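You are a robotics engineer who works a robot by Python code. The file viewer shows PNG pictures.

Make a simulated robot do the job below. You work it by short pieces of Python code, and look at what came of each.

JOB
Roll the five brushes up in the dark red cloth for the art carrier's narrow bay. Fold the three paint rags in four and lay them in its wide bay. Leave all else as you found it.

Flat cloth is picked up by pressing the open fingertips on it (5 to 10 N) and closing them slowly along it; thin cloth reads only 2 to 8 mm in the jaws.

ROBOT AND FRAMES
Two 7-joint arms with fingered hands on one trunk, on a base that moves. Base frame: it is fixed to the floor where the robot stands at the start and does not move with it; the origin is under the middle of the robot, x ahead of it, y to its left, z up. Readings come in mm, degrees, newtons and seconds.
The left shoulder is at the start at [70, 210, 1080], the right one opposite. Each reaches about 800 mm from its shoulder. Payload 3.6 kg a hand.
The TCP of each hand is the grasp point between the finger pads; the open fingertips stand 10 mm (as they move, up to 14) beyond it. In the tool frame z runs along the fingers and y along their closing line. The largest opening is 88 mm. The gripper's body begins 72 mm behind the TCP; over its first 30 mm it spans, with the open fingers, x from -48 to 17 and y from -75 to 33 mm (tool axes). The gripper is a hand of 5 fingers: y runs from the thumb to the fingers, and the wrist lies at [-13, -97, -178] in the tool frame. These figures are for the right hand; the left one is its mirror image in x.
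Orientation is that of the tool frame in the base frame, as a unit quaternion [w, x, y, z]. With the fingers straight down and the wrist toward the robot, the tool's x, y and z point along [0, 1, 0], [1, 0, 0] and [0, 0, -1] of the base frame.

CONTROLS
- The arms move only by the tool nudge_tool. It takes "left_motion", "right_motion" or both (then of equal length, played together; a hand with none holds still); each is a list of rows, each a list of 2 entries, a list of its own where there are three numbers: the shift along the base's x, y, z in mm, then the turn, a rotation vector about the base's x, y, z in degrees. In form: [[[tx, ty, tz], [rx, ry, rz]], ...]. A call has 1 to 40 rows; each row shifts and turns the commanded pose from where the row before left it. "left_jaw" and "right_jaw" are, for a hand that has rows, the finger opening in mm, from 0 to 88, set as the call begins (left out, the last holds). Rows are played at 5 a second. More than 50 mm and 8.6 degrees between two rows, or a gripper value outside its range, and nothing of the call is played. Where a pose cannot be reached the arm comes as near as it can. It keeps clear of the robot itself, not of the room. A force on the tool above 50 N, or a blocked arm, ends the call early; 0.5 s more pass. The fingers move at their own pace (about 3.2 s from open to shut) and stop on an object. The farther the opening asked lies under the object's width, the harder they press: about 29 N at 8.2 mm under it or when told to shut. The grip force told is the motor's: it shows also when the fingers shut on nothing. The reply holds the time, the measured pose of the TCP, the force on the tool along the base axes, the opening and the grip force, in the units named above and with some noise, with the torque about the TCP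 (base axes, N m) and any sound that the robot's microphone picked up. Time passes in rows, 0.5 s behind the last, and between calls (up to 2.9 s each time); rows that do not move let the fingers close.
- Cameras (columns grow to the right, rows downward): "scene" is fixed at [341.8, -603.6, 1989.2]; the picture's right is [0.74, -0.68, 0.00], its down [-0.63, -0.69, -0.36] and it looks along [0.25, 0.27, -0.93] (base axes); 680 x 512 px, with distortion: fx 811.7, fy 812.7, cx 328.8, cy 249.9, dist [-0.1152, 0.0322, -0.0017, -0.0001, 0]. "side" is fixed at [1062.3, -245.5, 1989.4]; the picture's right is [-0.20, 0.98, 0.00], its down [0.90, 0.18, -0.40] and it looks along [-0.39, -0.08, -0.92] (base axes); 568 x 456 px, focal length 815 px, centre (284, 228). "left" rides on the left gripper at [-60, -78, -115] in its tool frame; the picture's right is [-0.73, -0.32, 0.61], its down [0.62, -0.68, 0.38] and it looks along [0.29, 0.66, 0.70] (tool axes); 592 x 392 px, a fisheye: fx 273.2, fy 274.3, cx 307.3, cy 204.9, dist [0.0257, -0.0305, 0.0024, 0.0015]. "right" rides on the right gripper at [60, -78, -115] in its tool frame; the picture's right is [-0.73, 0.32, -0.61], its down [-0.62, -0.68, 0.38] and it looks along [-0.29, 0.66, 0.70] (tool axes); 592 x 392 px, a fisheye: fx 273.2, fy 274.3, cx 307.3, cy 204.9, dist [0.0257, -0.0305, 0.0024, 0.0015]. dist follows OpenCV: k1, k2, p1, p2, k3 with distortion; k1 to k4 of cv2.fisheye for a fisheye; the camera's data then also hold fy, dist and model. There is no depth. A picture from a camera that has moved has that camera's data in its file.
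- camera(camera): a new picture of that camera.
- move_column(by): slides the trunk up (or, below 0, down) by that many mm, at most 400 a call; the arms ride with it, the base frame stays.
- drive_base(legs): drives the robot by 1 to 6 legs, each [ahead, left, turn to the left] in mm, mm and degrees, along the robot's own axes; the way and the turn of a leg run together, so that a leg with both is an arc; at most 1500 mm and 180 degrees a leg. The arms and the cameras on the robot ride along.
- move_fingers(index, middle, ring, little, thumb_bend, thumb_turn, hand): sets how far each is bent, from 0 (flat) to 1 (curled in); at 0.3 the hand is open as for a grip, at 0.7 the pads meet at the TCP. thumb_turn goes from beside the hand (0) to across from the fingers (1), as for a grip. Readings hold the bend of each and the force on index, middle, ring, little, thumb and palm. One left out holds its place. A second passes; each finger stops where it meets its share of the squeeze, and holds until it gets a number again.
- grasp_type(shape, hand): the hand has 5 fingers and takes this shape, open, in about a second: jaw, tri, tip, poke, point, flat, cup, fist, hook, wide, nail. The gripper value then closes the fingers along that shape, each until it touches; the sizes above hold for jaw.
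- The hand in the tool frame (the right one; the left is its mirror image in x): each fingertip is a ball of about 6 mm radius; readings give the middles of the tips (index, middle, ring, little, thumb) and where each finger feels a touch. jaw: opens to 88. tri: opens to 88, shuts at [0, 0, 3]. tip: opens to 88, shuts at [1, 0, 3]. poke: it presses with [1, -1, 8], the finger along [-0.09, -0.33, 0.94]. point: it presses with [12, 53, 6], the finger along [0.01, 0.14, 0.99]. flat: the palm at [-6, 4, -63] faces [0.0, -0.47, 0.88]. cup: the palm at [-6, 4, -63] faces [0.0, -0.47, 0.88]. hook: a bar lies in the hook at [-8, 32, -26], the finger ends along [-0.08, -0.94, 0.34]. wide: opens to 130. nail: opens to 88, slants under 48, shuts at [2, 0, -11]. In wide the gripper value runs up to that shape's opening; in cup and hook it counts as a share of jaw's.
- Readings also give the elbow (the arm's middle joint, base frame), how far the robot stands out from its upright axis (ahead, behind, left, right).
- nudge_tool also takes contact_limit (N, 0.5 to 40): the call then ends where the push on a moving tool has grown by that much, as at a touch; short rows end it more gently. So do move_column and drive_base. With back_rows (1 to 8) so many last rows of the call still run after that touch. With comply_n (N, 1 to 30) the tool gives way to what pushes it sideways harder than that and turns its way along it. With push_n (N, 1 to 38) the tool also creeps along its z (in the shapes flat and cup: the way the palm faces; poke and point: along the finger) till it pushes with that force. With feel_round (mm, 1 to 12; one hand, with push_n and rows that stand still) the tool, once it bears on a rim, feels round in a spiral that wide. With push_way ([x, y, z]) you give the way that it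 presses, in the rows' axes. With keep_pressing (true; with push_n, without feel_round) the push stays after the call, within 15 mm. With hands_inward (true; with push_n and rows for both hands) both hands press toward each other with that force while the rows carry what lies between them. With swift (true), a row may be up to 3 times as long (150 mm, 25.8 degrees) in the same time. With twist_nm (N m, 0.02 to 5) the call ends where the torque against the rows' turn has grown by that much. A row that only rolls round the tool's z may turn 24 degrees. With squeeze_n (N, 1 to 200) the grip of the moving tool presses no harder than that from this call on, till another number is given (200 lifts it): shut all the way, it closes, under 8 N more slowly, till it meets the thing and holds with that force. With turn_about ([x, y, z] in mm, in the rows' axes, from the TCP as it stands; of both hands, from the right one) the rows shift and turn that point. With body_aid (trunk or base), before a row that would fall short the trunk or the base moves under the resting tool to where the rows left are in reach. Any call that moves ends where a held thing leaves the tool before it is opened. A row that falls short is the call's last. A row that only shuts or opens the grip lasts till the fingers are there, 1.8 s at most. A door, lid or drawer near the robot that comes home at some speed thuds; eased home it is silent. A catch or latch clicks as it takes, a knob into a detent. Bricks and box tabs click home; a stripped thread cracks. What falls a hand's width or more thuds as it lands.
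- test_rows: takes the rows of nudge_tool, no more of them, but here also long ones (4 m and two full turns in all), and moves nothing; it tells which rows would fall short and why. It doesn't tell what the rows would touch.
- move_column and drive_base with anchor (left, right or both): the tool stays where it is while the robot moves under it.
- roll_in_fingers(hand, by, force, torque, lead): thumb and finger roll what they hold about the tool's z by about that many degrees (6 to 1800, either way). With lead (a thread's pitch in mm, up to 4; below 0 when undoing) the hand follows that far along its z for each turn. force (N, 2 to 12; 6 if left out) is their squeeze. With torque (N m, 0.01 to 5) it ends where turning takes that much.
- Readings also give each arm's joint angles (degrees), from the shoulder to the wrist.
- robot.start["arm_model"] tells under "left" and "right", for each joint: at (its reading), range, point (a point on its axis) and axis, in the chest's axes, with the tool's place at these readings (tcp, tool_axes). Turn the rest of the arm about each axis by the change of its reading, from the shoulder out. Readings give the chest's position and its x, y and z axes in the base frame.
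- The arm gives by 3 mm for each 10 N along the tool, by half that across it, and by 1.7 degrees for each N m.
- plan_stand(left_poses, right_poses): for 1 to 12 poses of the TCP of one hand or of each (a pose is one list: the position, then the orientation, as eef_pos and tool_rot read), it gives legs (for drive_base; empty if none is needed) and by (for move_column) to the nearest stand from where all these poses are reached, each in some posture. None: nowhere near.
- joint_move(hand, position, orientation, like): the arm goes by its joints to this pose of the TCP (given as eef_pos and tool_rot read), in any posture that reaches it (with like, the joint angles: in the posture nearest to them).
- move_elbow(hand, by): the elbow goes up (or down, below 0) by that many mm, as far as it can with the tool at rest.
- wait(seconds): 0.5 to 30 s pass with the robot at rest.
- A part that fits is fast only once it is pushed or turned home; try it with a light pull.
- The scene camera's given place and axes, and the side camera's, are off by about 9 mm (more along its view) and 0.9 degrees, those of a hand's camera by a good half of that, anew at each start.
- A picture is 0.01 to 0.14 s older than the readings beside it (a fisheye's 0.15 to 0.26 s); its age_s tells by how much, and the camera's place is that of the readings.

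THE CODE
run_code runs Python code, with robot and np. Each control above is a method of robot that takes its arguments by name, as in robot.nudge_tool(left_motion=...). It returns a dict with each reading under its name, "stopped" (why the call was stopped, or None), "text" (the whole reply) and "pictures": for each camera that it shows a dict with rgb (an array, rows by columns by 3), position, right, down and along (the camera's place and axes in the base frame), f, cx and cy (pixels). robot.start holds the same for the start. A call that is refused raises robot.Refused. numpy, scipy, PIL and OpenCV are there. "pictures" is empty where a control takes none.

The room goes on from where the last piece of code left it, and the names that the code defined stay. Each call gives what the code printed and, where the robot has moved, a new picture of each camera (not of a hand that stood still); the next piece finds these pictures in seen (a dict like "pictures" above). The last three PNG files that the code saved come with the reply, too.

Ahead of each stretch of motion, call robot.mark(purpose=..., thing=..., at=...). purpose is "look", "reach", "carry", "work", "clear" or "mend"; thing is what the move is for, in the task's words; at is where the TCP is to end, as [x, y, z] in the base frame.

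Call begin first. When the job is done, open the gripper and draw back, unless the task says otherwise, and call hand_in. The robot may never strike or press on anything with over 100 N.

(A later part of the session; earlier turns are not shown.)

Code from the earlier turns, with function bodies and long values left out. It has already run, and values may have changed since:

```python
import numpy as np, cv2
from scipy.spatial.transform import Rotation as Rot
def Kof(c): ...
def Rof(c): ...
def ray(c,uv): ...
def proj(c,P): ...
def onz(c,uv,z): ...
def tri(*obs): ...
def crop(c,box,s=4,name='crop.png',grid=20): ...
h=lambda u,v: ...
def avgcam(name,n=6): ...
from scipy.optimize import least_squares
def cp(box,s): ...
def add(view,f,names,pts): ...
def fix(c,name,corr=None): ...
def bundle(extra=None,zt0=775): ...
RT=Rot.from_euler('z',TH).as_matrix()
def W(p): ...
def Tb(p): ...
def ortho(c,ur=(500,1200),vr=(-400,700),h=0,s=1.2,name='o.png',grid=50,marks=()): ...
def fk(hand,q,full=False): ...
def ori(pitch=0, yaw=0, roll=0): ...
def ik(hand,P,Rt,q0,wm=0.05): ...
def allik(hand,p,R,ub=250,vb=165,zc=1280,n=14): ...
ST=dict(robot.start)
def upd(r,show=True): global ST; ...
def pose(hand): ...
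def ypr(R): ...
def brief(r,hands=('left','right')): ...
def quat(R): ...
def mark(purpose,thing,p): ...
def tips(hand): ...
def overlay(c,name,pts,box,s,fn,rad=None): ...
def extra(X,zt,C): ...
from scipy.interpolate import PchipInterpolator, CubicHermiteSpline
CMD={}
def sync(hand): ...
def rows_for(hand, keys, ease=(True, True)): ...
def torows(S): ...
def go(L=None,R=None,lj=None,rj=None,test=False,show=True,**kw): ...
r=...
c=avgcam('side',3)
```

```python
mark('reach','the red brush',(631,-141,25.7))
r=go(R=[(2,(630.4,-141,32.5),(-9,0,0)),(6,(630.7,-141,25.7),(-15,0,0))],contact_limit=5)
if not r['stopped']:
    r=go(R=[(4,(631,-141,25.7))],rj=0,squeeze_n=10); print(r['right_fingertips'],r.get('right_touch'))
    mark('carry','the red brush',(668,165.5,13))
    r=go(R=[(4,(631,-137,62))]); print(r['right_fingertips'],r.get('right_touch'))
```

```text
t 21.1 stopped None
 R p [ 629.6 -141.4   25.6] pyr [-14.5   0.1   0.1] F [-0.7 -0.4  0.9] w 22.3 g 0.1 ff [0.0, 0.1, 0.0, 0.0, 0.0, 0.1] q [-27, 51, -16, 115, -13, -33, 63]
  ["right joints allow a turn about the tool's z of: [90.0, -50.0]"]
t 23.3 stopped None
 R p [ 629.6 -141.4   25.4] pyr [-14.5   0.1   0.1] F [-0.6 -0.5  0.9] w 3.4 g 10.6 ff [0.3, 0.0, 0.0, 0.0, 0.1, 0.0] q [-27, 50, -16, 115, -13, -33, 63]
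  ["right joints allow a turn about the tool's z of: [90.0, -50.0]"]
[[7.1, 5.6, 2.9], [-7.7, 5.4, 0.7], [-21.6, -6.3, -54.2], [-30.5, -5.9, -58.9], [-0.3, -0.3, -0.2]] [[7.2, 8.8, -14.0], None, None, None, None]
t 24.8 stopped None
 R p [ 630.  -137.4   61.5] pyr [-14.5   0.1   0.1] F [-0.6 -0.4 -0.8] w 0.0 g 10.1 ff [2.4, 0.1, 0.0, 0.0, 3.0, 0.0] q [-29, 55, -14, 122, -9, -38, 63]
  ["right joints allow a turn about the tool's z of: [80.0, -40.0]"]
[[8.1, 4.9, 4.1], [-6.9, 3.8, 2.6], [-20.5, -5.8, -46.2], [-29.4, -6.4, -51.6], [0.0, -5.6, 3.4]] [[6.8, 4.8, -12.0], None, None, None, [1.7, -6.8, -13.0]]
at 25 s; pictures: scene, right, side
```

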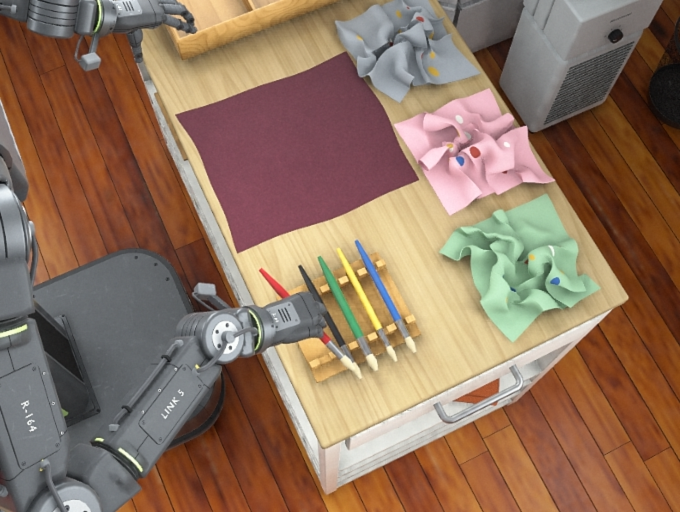

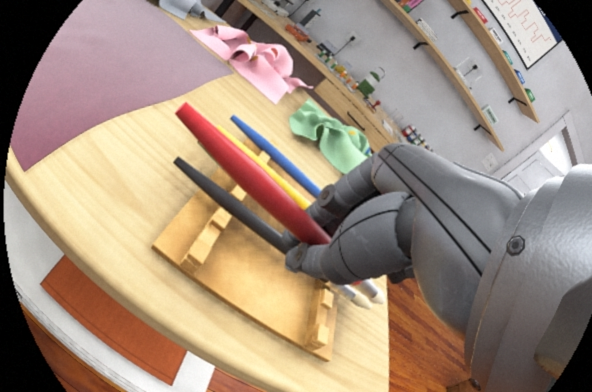

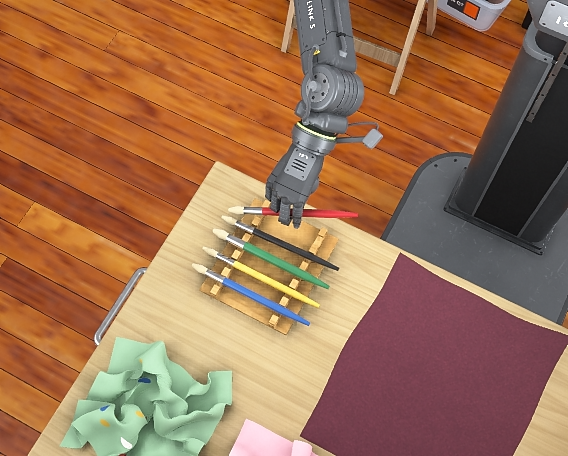

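```python
B={k:avgcam(k,3) for k in ['scene','side','right']}
crop(B['scene'],(240,240,400,400),6,'a.png',10); crop(B['side'],(210,160,380,260),6,'b.png',10); crop(B['right'],(150,80,410,330),4,'c.png',10)
```

```text
at 25 s; pictures: a.png, b.png, c.png
```

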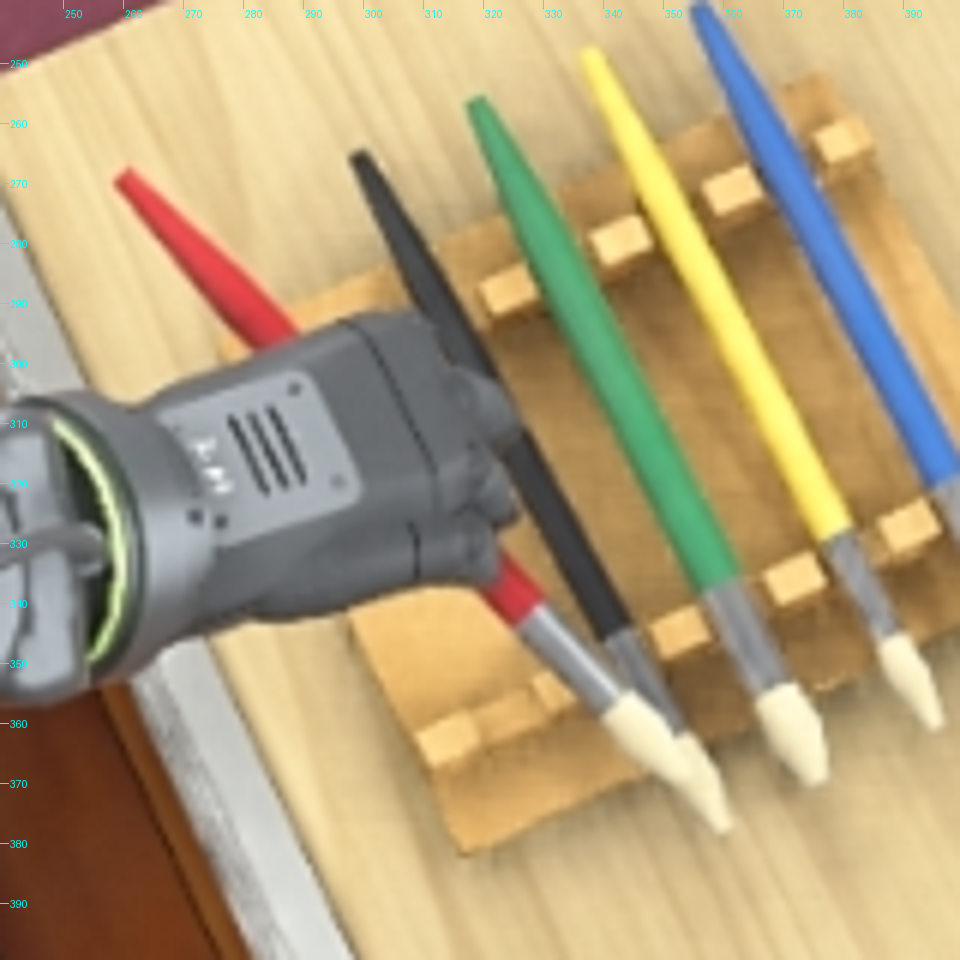

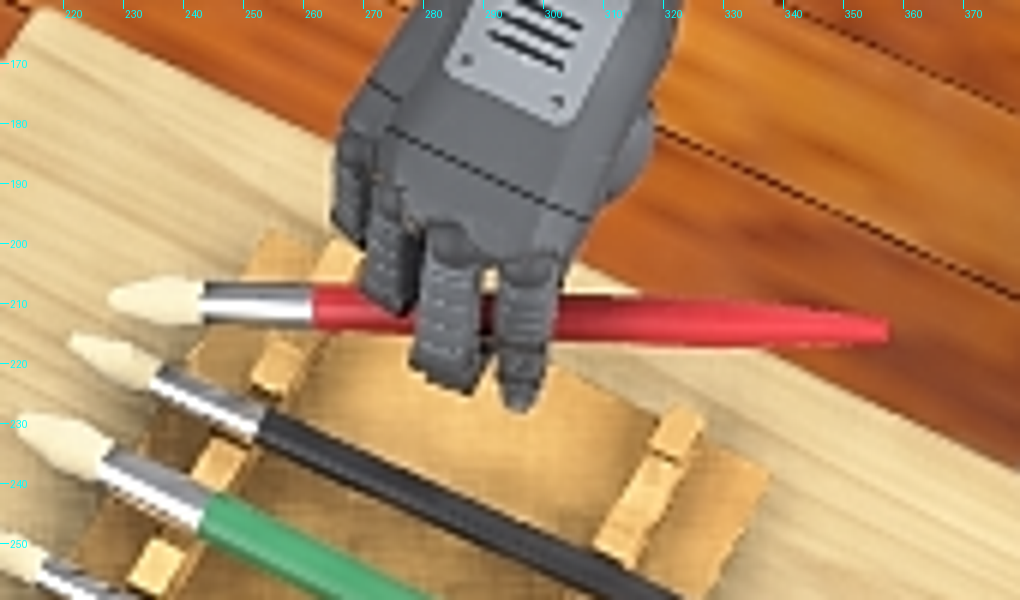

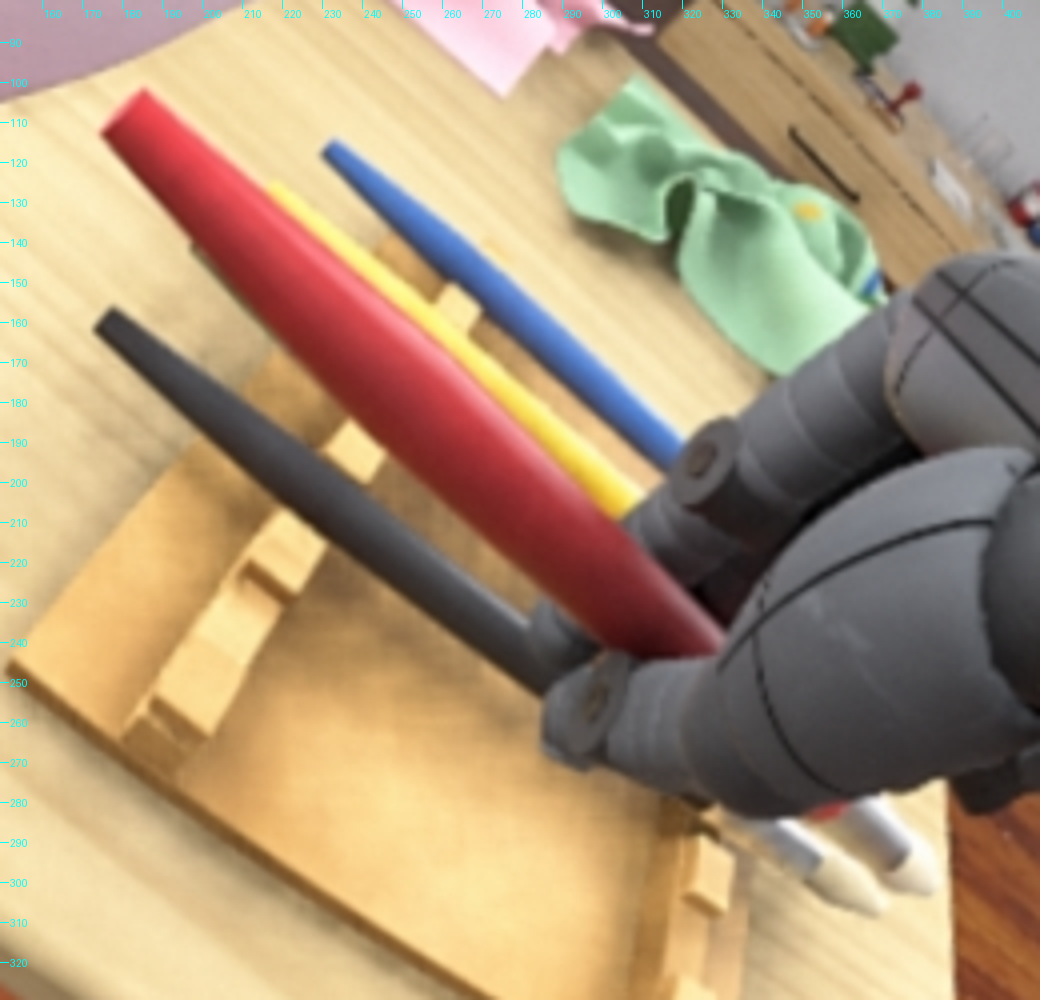

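```python
fa=cp((240,240),6);fb=cp((210,160),6);fc=cp((150,80),4)
F={k:fix(B[k],k) for k in B}
e,er=tri((F['scene'],fa(121,175)),(F['side'],fb(888,329)),(F['right'],fc(122,110)))
j,jr=tri((F['scene'],fa(531,613)),(F['side'],fb(313,307)))
e,j=Tb(e),Tb(j); print(e,er,j,jr,np.linalg.norm(e-j))
d=(e-j)/np.linalg.norm(e-j); cen=e-100*d
p,R=pose('right'); dt=R.T@d; ct=R.T@(cen-p); print('dir',np.round(d,3).tolist(),'tool dir',np.round(dt,3).tolist(),'centre in tool',ct)
def level(dt,pitch):
    f=lambda x:(ori(pitch,x[0],x[1])@dt)[[0,2]]
    o=least_squares(f,[0,0]); return (pitch,o.x[0],o.x[1])
for ph in (-15,0,10):
    a=level(dt,ph); Rr=ori(*a); print(a,'centre off',Rr@ct,'tips',(np.array(ST['right_fingertips'])@Rr.T)[:,2])
```

```text
[600.2 -50.8  98.4] [2.2, 2.2, 1.6] [ 645.5 -184.3   60. ] [0.2, 0.2] 146.1690558551303
dir [-0.31, 0.913, 0.263] tool dir [0.915, -0.232, -0.33] centre in tool [ -4.7   3.8 -10. ]
(-15, np.float64(-13.914522600850017), np.float64(-16.16150853381495)) centre off [ 0.4 -1.9 11.5] tips [-4.7  0.4 46.9 54.1 -4.6]
(0, np.float64(-13.431347262527003), np.float64(-19.830340706793464)) centre off [ 3.4 -1.9 11. ] tips [-6.6 -0.1 50.4 58.5 -3.2]
(10, np.float64(-13.642520588323192), np.float64(-22.243720429337195)) centre off [ 5.3 -1.9 10.2] tips [-7.6 -0.5 50.8 59.1 -2.1]
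at 25 s; pictures: none, as the robot has not moved
```

```python
mark('carry','the red brush',(668,164,13))
a=(-15,-13.9,-15)
r=go(R=[(3,(640,-80,75),(-15,-4,-5)),(9,(666,140,58),a),(13,(668,164,24),a)])
r=go(R=[(4,(668,164,10))],contact_limit=3); print(r['right_fingertips'],r.get('right_touch'),tips('right'))
```

```text
t 28.5 stopped None
 R p [667.7 163.9  23.3] pyr [-14.7 -14.1 -14.8] F [ 0.9 -1.  -1.3] w 0.0 g 10.3 ff [2.7, 0.1, 0.1, 0.1, 2.1, 0.0] q [1, -7, -48, 87, -56, -81, 62]
  ["right joints allow a turn about the tool's z of: [0.0, -200.0]"]
t 30.0 stopped stopped in row 4 (right hand): the force on the tool changed by as much as was asked; the commanded pose now lies on the row's line, as far along as the tool got
 R p [667.8 163.9  14.6] pyr [-14.7 -14.1 -14.8] F [ 0.3 -0.7 -0.5] w 0.0 g 9.7 ff [2.8, 0.4, 0.0, 0.0, 2.1, 0.1] q [2, -6, -49, 86, -55, -81, 64]
  ["right joints allow a turn about the tool's z of: [0.0, -200.0]", "stopped in row 4 (right hand): the force on the tool changed by as much as was asked; the commanded pose now lies on the row's line, as far along as the tool got"]
[[8.3, 3.4, 2.9], [-7.7, 2.7, 1.4], [-21.3, -3.8, -55.6], [-30.7, -5.2, -59.2], [0.1, -0.5, 1.6]] [[7.0, 6.8, -12.6], None, None, None, [2.1, -3.7, -15.6]] [[673.9 169.9  10.7]
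 [668.3 155.7  15.9]
 [648.1 162.2  70.9]
 [643.3 155.   76.2]
 [667.6 163.6  13. ]]
at 30 s; pictures: scene, right, side
```

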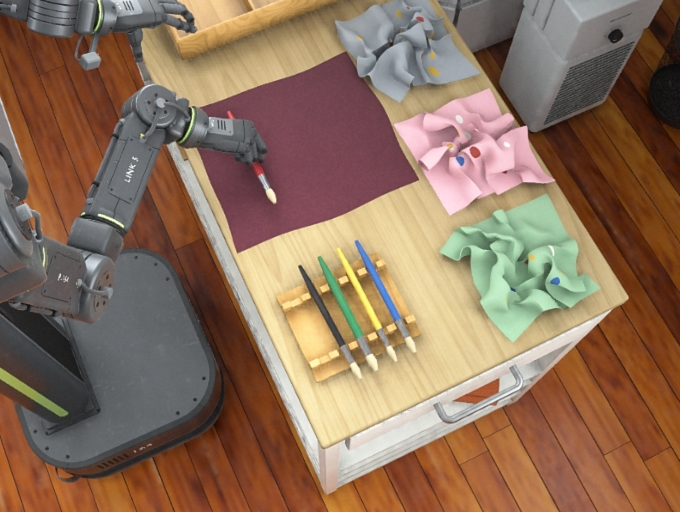

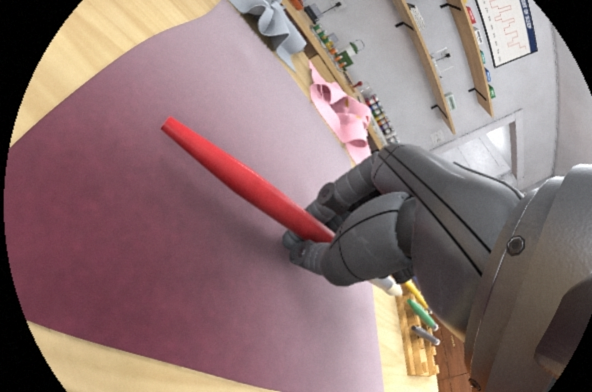

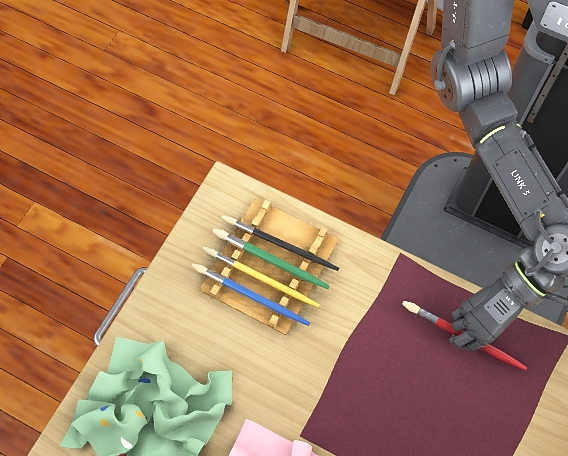

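```python
mark('clear','the red brush',(668,164,14))
r=go(R=[(6,(667.8,164,13.5))],rj=25); print(r['right_fingertips'],r.get('right_touch'),tips('right'))
def shot(names=('scene','side'),ur=(560,940),vr=(-20,340),s=2.6,h=8,n=2):
    out={}
    for k,fn in zip(names,['a.png','b.png','c.png']):
        out[k]=fix(avgcam(k,n),k); ortho(out[k],ur,vr,h,s,fn)
    return out
B=shot()
```

```text
t 32.5 stopped None
 R p [669.  164.1  18.3] pyr [-14.8 -14.1 -14.6] F [ 4.4 -2.1 12.3] w 26.2 g 0.0 ff [0.0, 0.0, 0.0, 0.0, 13.0, 0.0] q [2, -6, -49, 86, -55, -81, 64]
  ["right joints allow a turn about the tool's z of: [0.0, -200.0]"]
[[6.8, 18.2, 3.2], [-8.0, 18.0, 2.9], [-21.6, -5.5, -46.7], [-29.5, -6.8, -52.3], [-1.8, -17.2, 1.6]] [None, None, None, None, [1.6, -20.1, 9.8]] [[688.6 165.1  18.3]
 [684.  151.5  22.1]
 [649.  159.6  65.8]
 [644.5 154.3  72.7]
 [652.6 166.   12.8]]
at 32 s; pictures: scene, right, side, a.png, b.png
```

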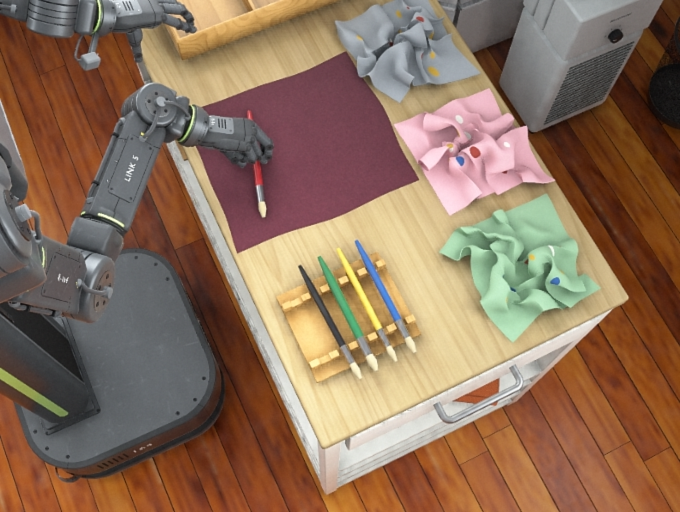

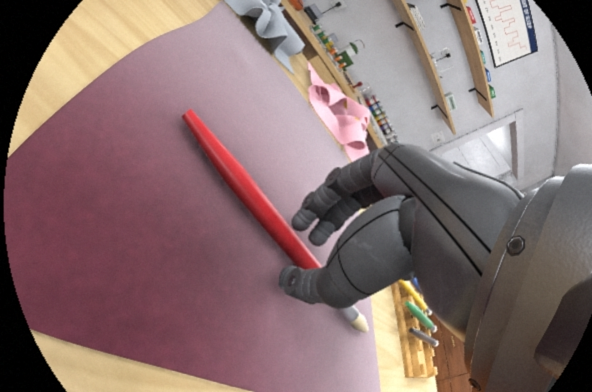

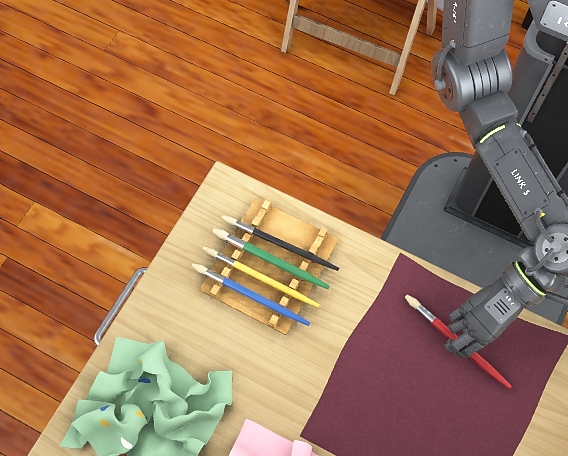

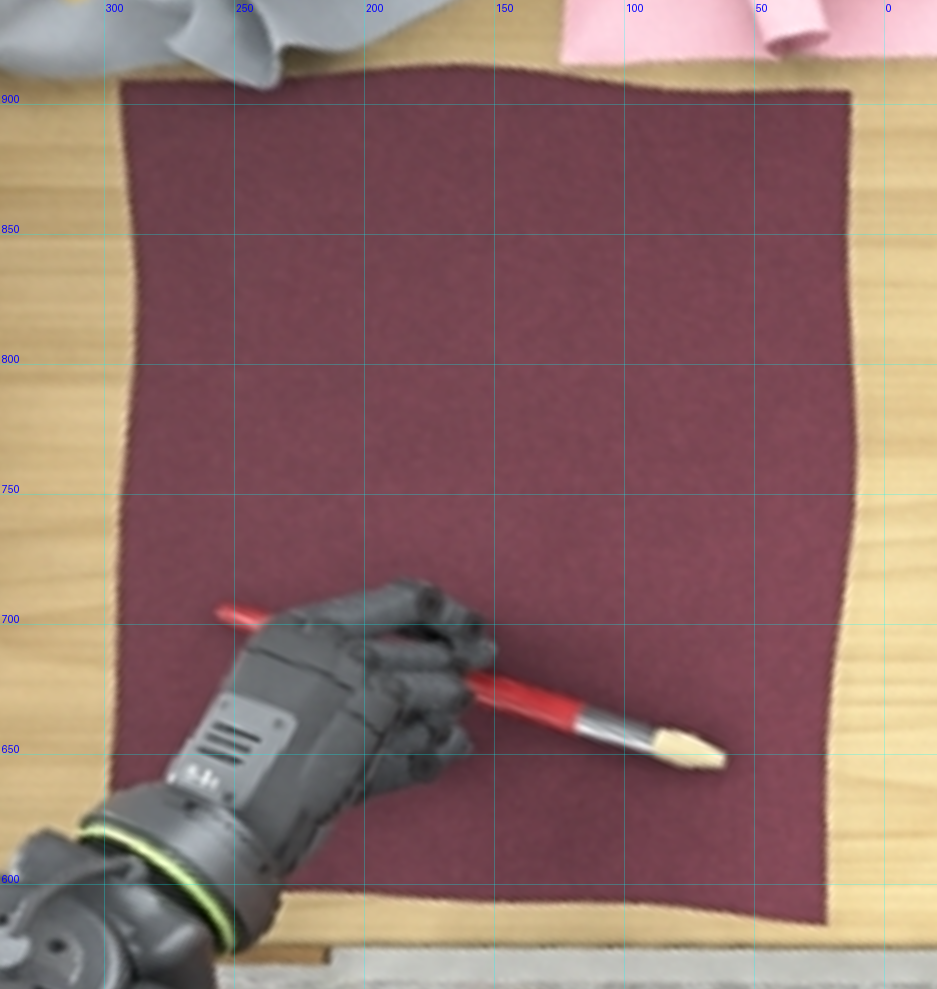

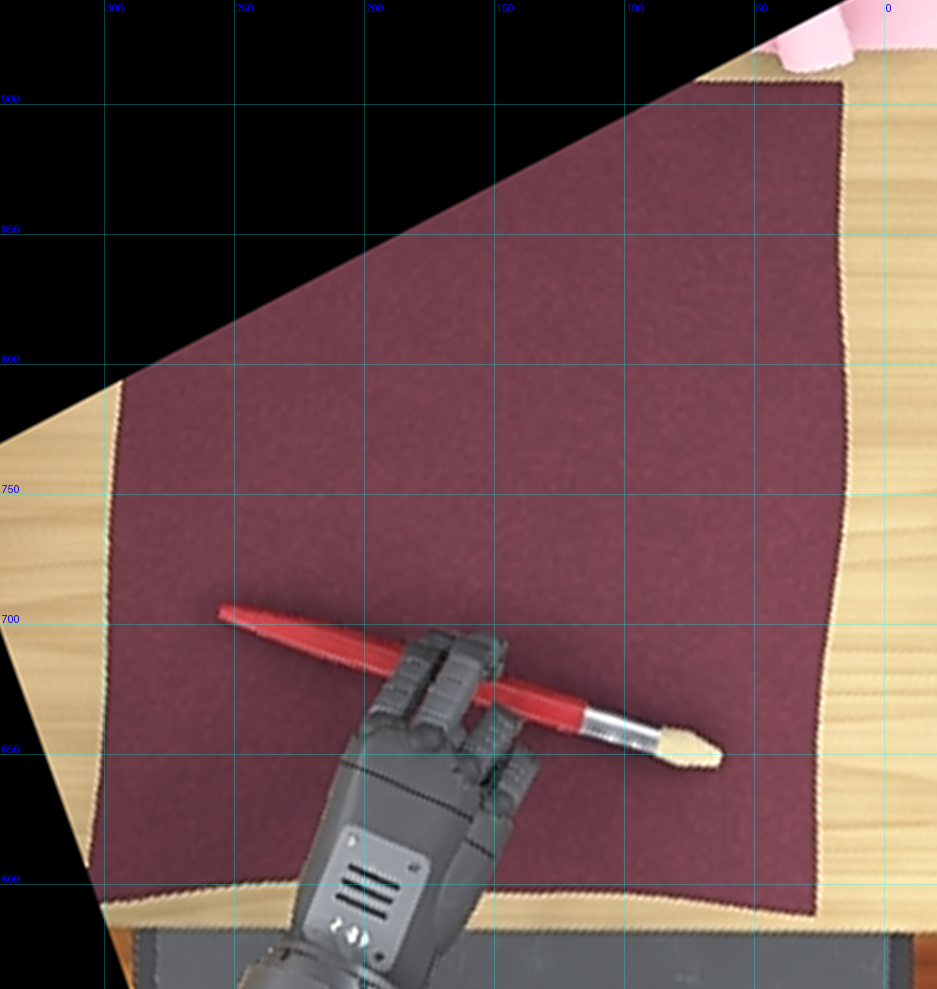

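```python
mark('mend','the red brush',(668,166,16))
sync('right')
r=go(R=[(2,(672,163.5,20),(-9,-15,-9)),(5,(677.5,163,15),(-2,-16,0))])
r=go(R=[(5,None)],rj=0,squeeze_n=3); print(r['right_fingertips'],r.get('right_touch'),tips('right'))
```

```text
t 34.1 stopped None
 R p [675.8 162.4  15.1] pyr [ -1.4 -15.9   0. ] F [-1.9 -1.9 11.2] w 31.7 g 0.0 ff [0.0, 0.0, 0.1, 0.1, 0.1, 0.0] q [4, -1, -43, 94, -31, -78, 60]
  ["right joints allow a turn about the tool's z of: [10.0, -230.0]"]
t 36.5 stopped None
 R p [675.4 163.9  15.3] pyr [ -1.7 -15.9   0.1] F [-2.5  0.7 11.8] w 2.4 g 2.9 ff [1.9, 2.7, 0.0, 0.0, 4.2, 0.1] q [4, -1, -43, 94, -31, -78, 61]
  ["right joints allow a turn about the tool's z of: [10.0, -230.0]"]
[[8.1, 4.0, 3.9], [-6.3, 4.9, 3.4], [-21.1, -4.6, -50.8], [-31.0, -6.8, -55.1], [0.0, -17.7, 2.5]] [[8.0, -0.6, 5.4], [-7.6, -0.1, 4.0], None, None, [0.1, -14.6, 4.0]] [[681.6 170.5  11.5]
 [678.5 156.4  12. ]
 [663.7 145.2  65.9]
 [658.8 136.3  70.1]
 [658.5 168.7  12.3]]
at 37 s; pictures: scene, right, side
```

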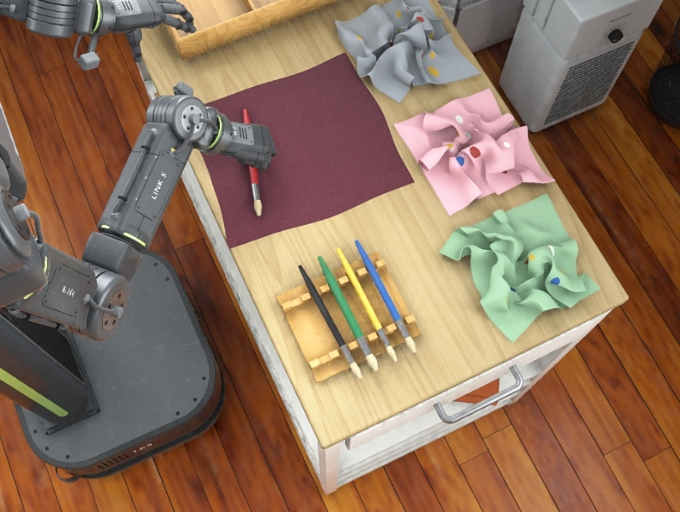

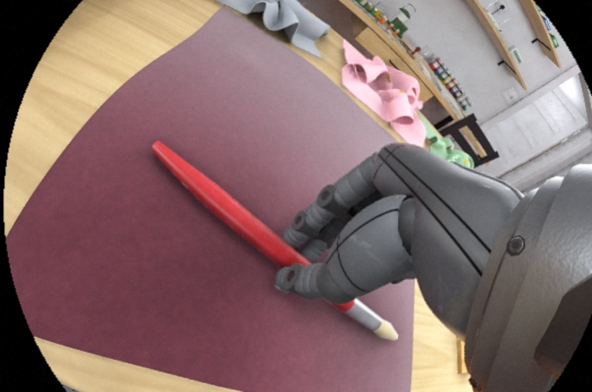

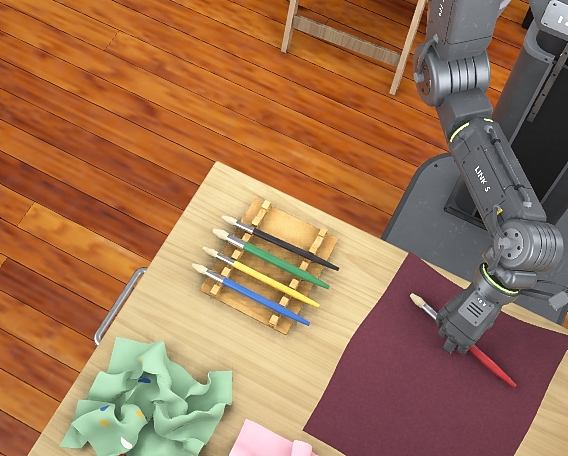

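```python
CMD['right']=(np.array([676.3,162.9,10.2]),np.array([-1.9,-16.,0.]))
def sync(hand):
    p,R=pose(hand); Fz=ST[hand+'_contact_force'][2]
    CMD[hand]=(p-np.array([0,0,0.4*Fz if abs(Fz)>2.5 else 0]),ypr(R))
r=go(R=[(3,(676,163,20)),(7,(672,166,19),(-2,0,0))]); print(r['right_fingertips'],r.get('right_touch'),tips('right'))
B=shot()
```

```text
t 38.3 stopped None
 R p [672.2 165.1  18.6] pyr [-2.   0.1 -0. ] F [ 0.   0.  -0.5] w 1.7 g 3.2 ff [2.2, 2.9, 0.0, 0.1, 4.9, 0.0] q [4, 6, -45, 100, -22, -71, 49]
  ["right joints allow a turn about the tool's z of: [20.0, -230.0]"]
[[8.3, 4.5, 2.8], [-6.3, 4.9, 3.4], [-21.1, -4.6, -50.8], [-31.0, -6.8, -55.1], [-0.2, -17.0, 2.3]] [[7.5, -0.4, 5.3], [-6.4, -0.6, 4.7], None, None, [0.1, -13.4, 5.4]] [[676.8 173.4  16. ]
 [677.2 158.8  15.4]
 [665.9 144.   69.2]
 [663.6 134.1  73.4]
 [655.3 164.9  15.7]]
at 38 s; pictures: scene, right, side, a.png, b.png
```

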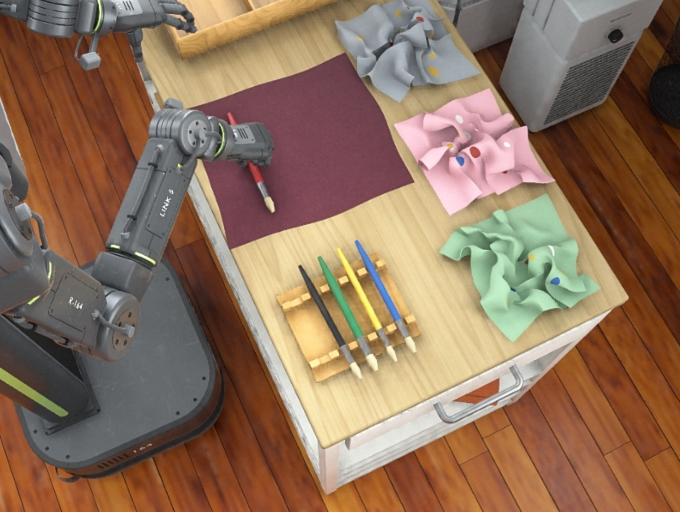

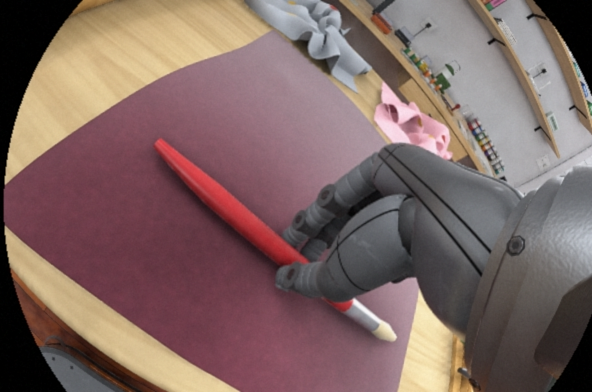

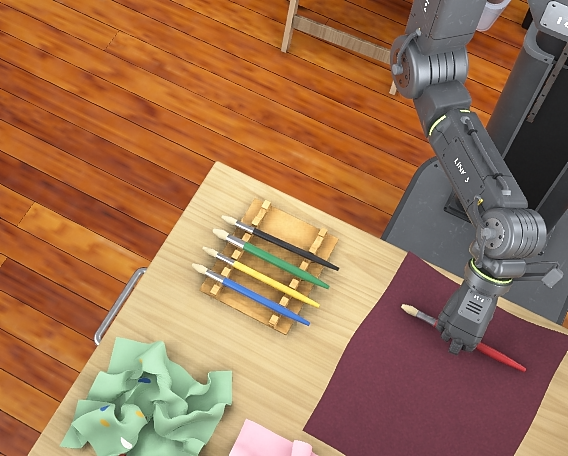

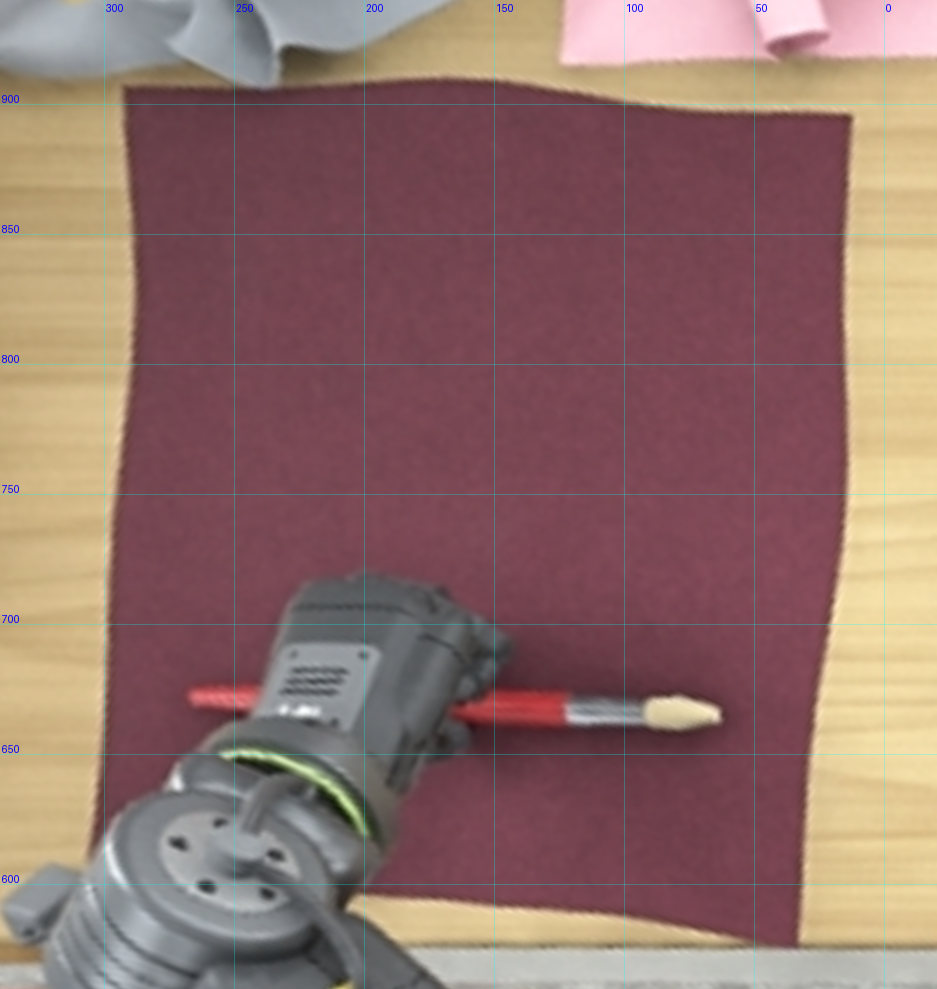

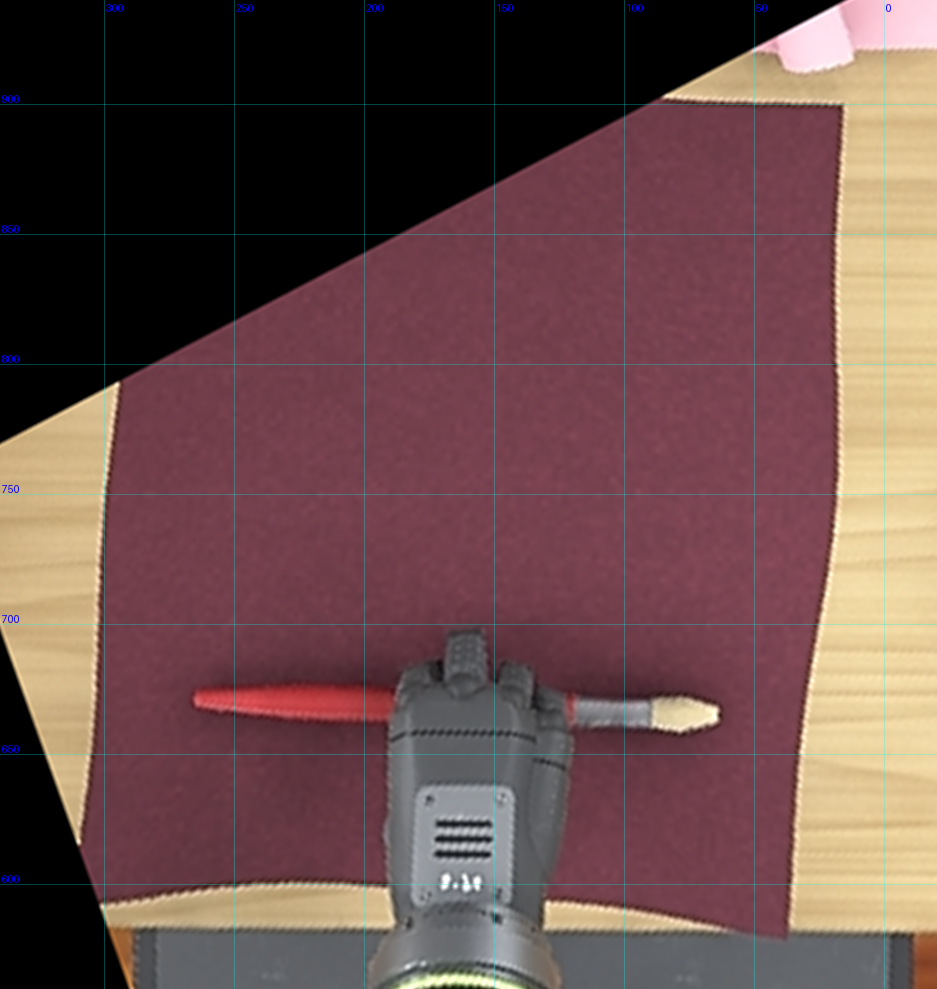

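```python
mark('carry','the red brush',(682,166,16.5))
r=go(R=[(3,(682,166,16.5))])
mark('clear','the red brush',(682,166,50))
r=go(R=[(3,None),(6,(681,160,50))],rj=21)
mark('reach','the black brush',(663,-141,27.3))
r=go(R=[(2,(678,110,68),(-5,0,0)),(8,(664,-125,64),(-18,0,0)),(12,(663,-141,34),(-18,0,0))])
def off(hand): return pose(hand)[0]-CMD[hand][0]
print(off('right'))
r=go(R=[(2,np.array((663,-141,27.3))-off('right'))],contact_limit=4); print(r.get('right_touch'),tips('right'))
```

```text
t 39.3 stopped None
 R p [681.7 165.4  16. ] pyr [-1.9  0.1  0. ] F [-0.4  0.1  0.1] w 1.7 g 3.3 ff [2.2, 3.0, 0.0, 0.1, 5.4, 0.0] q [5, 5, -45, 98, -21, -70, 48]
  ["right joints allow a turn about the tool's z of: [20.0, -200.0]"]
t 41.9 stopped None
 R p [680.9 159.2  49.9] pyr [-1.9 -0.1  0.1] F [ 0.1  0.3 -0.5] w 20.4 g 0.1 ff [0.0, 0.0, 0.0, 0.0, 0.0, 0.0] q [5, 6, -44, 104, -19, -76, 45]
  ["right joints allow a turn about the tool's z of: [20.0, -230.0]"]
Traceback (most recent call last):
  File "code24", line 7, in <module>
    r=go(R=[(2,(678,110,68),(-5,0,0)),(8,(664,-125,64),(-18,0,0)),(12,(663,-141,34),(-18,0,0))])
  File "code14", line 32, in go
    r=robot.nudge_tool(**a,**kw); upd(r,False)
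Refused: row 5 steps farther than a row can; nothing moved
at 42 s; pictures: scene, right, side
```

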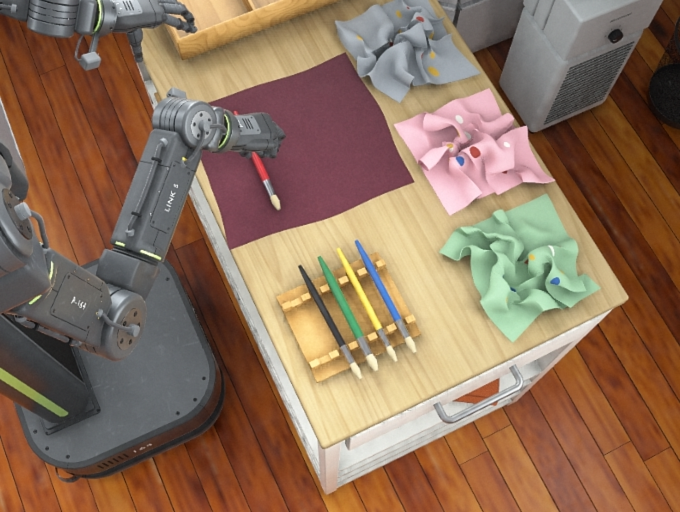

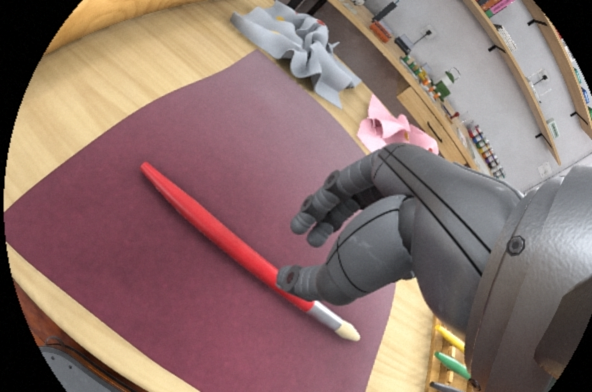

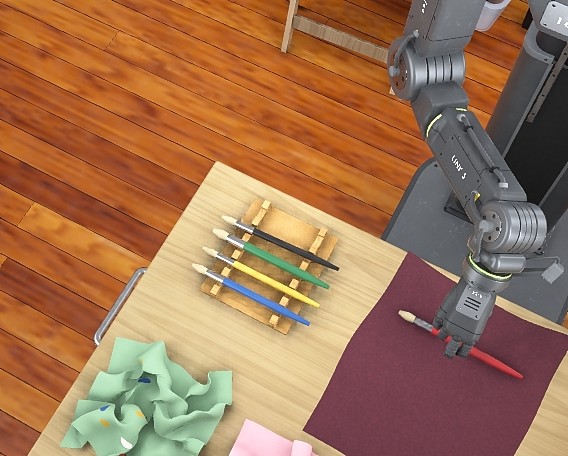

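```python
def off(hand): return pose(hand)[0]-CMD[hand][0]
def pick(name,u,hb):
    tgt=np.array((u-0.8,-141,hb+4.5))
    mark('reach',f'the {name} brush',tgt)
    p=CMD['right'][0]
    r=go(R=[(3,(p[0]*.8+u*.2,100,68),(-6,0,0)),(10,(u,-126,62),(-18,0,0)),(14,tgt+(0,0,3),(-18,0,0))])
    o=off('right'); print('off',o)
    r=go(R=[(2,tgt-o),(6,None)],rj=0,squeeze_n=3); print(r['right_fingertips'],r.get('right_touch'))
    return r
mark('reach','the black brush',(663,-141,27.3))
r=go(R=[(3,(678,100,68),(-6,0,0)),(10,(664,-126,62),(-18,0,0)),(14,(663,-141,27.8),(-18,0,0))])
print(off('right'),r.get('right_touch'),tips('right'))
```

```text
t 45.8 stopped None
 R p [ 662.7 -141.3   27.3] pyr [-18.    0.1  -0.1] F [-0.4 -0.4  0.1] w 20.4 g 0.1 ff [0.1, 0.0, 0.0, 0.0, 0.0, 0.0] q [-22, 46, -16, 111, -12, -30, 58]
  ["right joints allow a turn about the tool's z of: [90.0, -50.0]"]
[-0.3 -0.3 -0.5] None [[ 679.5 -134.4   27.8]
 [ 679.7 -148.1   29.5]
 [ 641.7 -161.5   69.9]
 [ 641.  -171.7   74.9]
 [ 646.7 -141.3   19. ]]
at 46 s; pictures: scene, right, side
```

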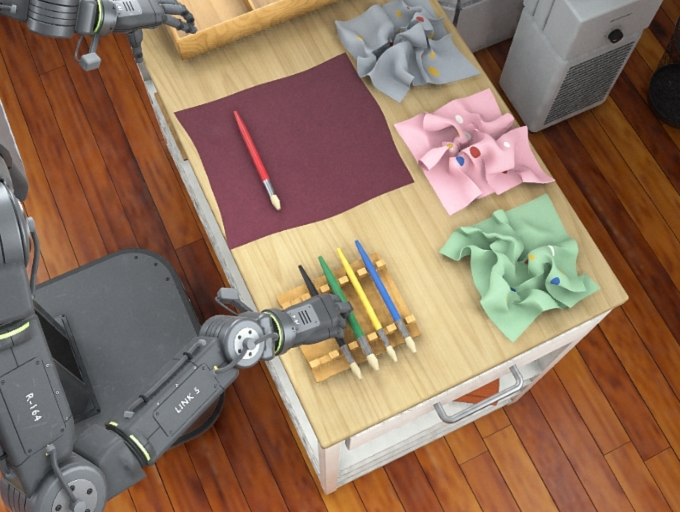

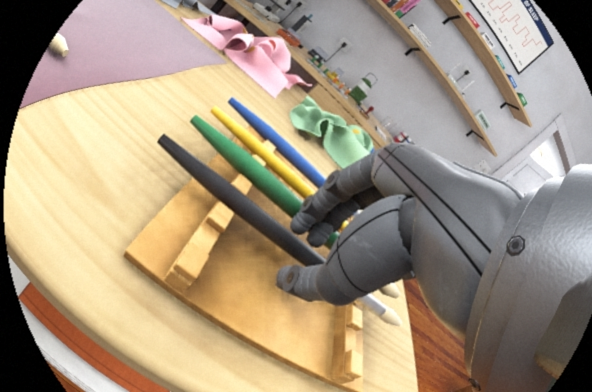

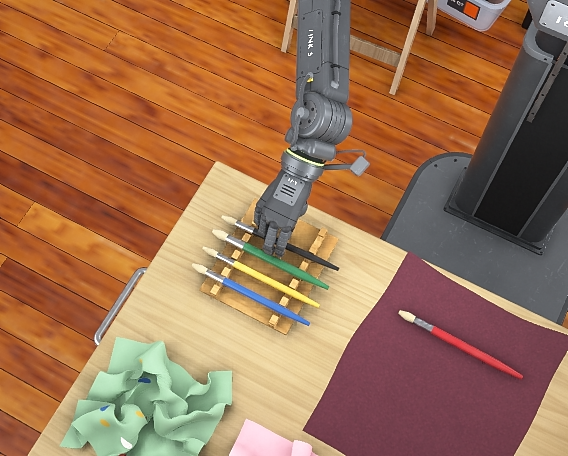

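```python
def colmask(rgb,col):
    a=rgb.astype(float); R_,G_,B_=a[...,0],a[...,1],a[...,2]
    if col=='red': return (R_>150)&(G_<100)&(R_>2*G_)&(R_>1.9*B_)&(R_-B_>90)
    if col=='black': return (a.max(2)<75)&(abs(R_-G_)<16)
    if col=='green': return (G_>R_+35)&(G_>B_+15)
    if col=='yellow': return (R_>190)&(G_>180)&(G_-B_>85)
    if col=='blue': return (B_>R_+55)
def brushline(c,col,h=9,ur=(620,800),vr=(50,285)):
    s=2; im=np.array(ortho(c,ur,vr,h,s,None,0)); m=colmask(im,col).astype(np.uint8)
    m=cv2.morphologyEx(m,cv2.MORPH_OPEN,np.ones((3,3)))
    ys,xs=np.nonzero(m)
    if len(ys)<200: return None
    u=ur[1]-ys/s; v=vr[1]-xs/s; k=np.polyfit(v-165,u,1)
    return dict(u=round(k[1],1),yaw=round(-np.degrees(np.arctan(k[0])),1),vend=round(np.percentile(v,99.9),1),n=len(u))
for k in ('scene','side'): print(k,brushline(fix(seen[k],k),'red'))
r=go(R=[(6,None)],rj=0,squeeze_n=3); print(r['right_fingertips'],r.get('right_touch'))
if sum(r['right_finger forces'])>3:
    mark('carry','the black brush',(706,168,16))
    r=go(R=[(3,(663,-138,56),(-17,0,0)),(10,(700,135,58),(-3,-2,0)),(14,(705,168,30),(0,-2,0))]); print(r['right_fingertips'],r.get('right_touch'))
    B=shot(h=25)
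    for k in B: print(k,brushline(B[k],'red'))
```

```text
scene {'u': np.float64(679.6), 'yaw': np.float64(-2.8), 'vend': np.float64(261.0), 'n': 4704}
side {'u': np.float64(679.9), 'yaw': np.float64(-2.4), 'vend': np.float64(264.0), 'n': 6201}
t 47.8 stopped None
 R p [ 662.7 -141.2   27.3] pyr [-18.    0.1  -0.1] F [-0.3 -0.5  0.4] w 5.5 g 3.0 ff [2.1, 1.8, 0.0, 0.1, 4.2, 0.0] q [-22, 46, -16, 111, -12, -30, 58]
  ["right joints allow a turn about the tool's z of: [90.0, -50.0]"]
[[7.9, 8.6, 4.4], [-6.4, 8.5, 4.5], [-21.4, -5.7, -50.2], [-31.4, -6.3, -56.5], [0.0, -11.1, 3.3]] [[8.0, 4.9, 2.1], [-6.8, 5.1, 2.6], None, None, [-0.6, -7.7, 1.5]]
Traceback (most recent call last):
  File "code26", line 20, in <module>
    r=go(R=[(3,(663,-138,56),(-17,0,0)),(10,(700,135,58),(-3,-2,0)),(14,(705,168,30),(0,-2,0))]); print(r['right_fingertips'],r.get('right_touch'))
  File "code14", line 32, in go
    r=robot.nudge_tool(**a,**kw); upd(r,False)
Refused: row 7 steps farther than a row can; nothing moved
at 48 s; pictures: scene, right, side
```

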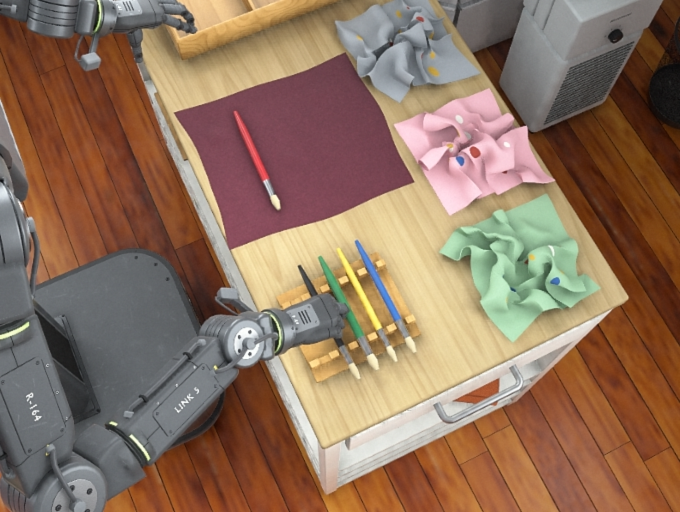

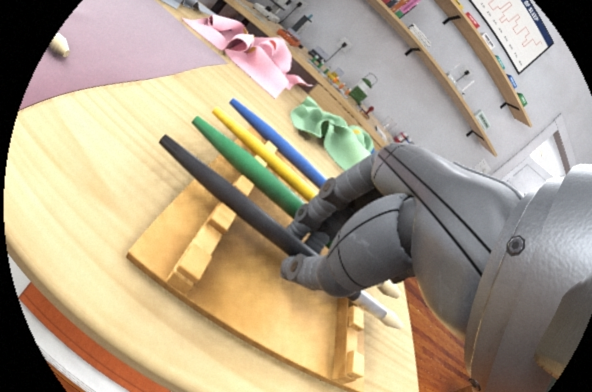

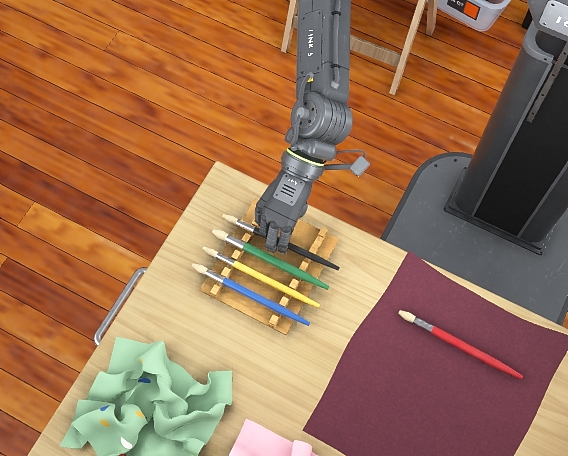

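```python
def rows_for(hand,keys,N=None):
    p0,a0=CMD[hand]; ks=[0];V=[np.r_[p0,a0]]
    for k in keys:
        a=V[-1][3:] if len(k)<3 or k[2] is None else np.r_[np.atleast_1d(k[2]),0,0][:3]
        ks.append(k[0]);V.append(np.r_[V[-1][:3] if k[1] is None else k[1],a])
    ks=np.array(ks,float);V=np.array(V,float)
    D=PchipInterpolator(ks,V).derivative()(ks); D[0]=0; D[-1]=0
    N=N or int(round(ks[-1]))
    S=CubicHermiteSpline(ks,V,D)(np.linspace(0,ks[-1],N+1))
    return torows(S),S
def go(L=None,R=None,lj=None,rj=None,test=False,show=True,vmax=44,wmax=8.0,**kw):
    K={hd:k for hd,k in (('left',L),('right',R)) if k is not None}
    N=int(round(max(k[-1][0] for k in K.values())))
    while True:
        res={hd:rows_for(hd,k,N) for hd,k in K.items()}
        if all(np.linalg.norm(t)<=vmax and np.linalg.norm(w)<=wmax for rows,_ in res.values() for t,w in rows): break
        N+=1
    a={hd+'_motion':res[hd][0] for hd in K}
    if test:
        r=robot.test_rows(**a); print(N,r['text']); return r
    for hd,j in (('left',lj),('right',rj)):
        if j is not None: a[hd+'_jaw']=j
    r=robot.nudge_tool(**a,**kw); upd(r,False)
    for hd in K:
        if r['stopped'] or 'push_n' in kw or 'comply_n' in kw: sync(hd)
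        else: e=res[hd][1][-1]; CMD[hd]=(e[:3].copy(),e[3:].copy())
    if show: brief(r,list(K))
    return r
def brief(r,hands=('left','right')):
    print('t',r.get('t'),'stopped',r.get('stopped'))
    for hd in hands:
        p,R=pose(hd)
        print(f" {hd[0].upper()} p",p,'pyr',ypr(R),'F',np.array(ST[hd+'_contact_force'])@RT,'w',ST[hd+'_gripper_width'],'g',ST[hd+'_gripper_force'],'ff',ST[hd+'_finger forces'],'q',np.round(ST[hd+'_joint angles']).astype(int).tolist(),'touch',r.get(hd+'_touch'))
    ex=[l for l in r['text'].split('\n') if not l.startswith(('left_','right_','t:','trunk','robot x','stands','chest','stopped')) and 'joints allow' not in l]
    if ex: print(' ',ex)
mark('carry','the black brush',(707,167,16))
r=go(R=[(3,(663,-138,56),(-17,0,0)),(11,(700,135,58),(-3,-2,0)),(15,(706,167,28),(0,-2.5,0))]); print(r['right_fingertips'])
B=shot(h=28)
```

```text
t 52.4 stopped None
 R p [705.8 166.7  28.1] pyr [-0.3 -2.2  0.1] F [ 0.3 -0.  -0.6] w 5.5 g 2.6 ff [2.0, 1.8, 0.1, 0.1, 4.0, 0.0] q [10, 3, -44, 95, -18, -74, 48] touch [[6.6, 4.1, 2.6], [-7.7, 4.7, 3.5], None, None, [0.0, -7.4, 1.8]]
[[7.9, 8.6, 4.4], [-6.4, 8.5, 4.5], [-21.4, -5.7, -50.2], [-31.4, -6.3, -56.5], [0.0, -11.1, 3.3]]
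at 52 s; pictures: scene, right, side, a.png, b.png
```

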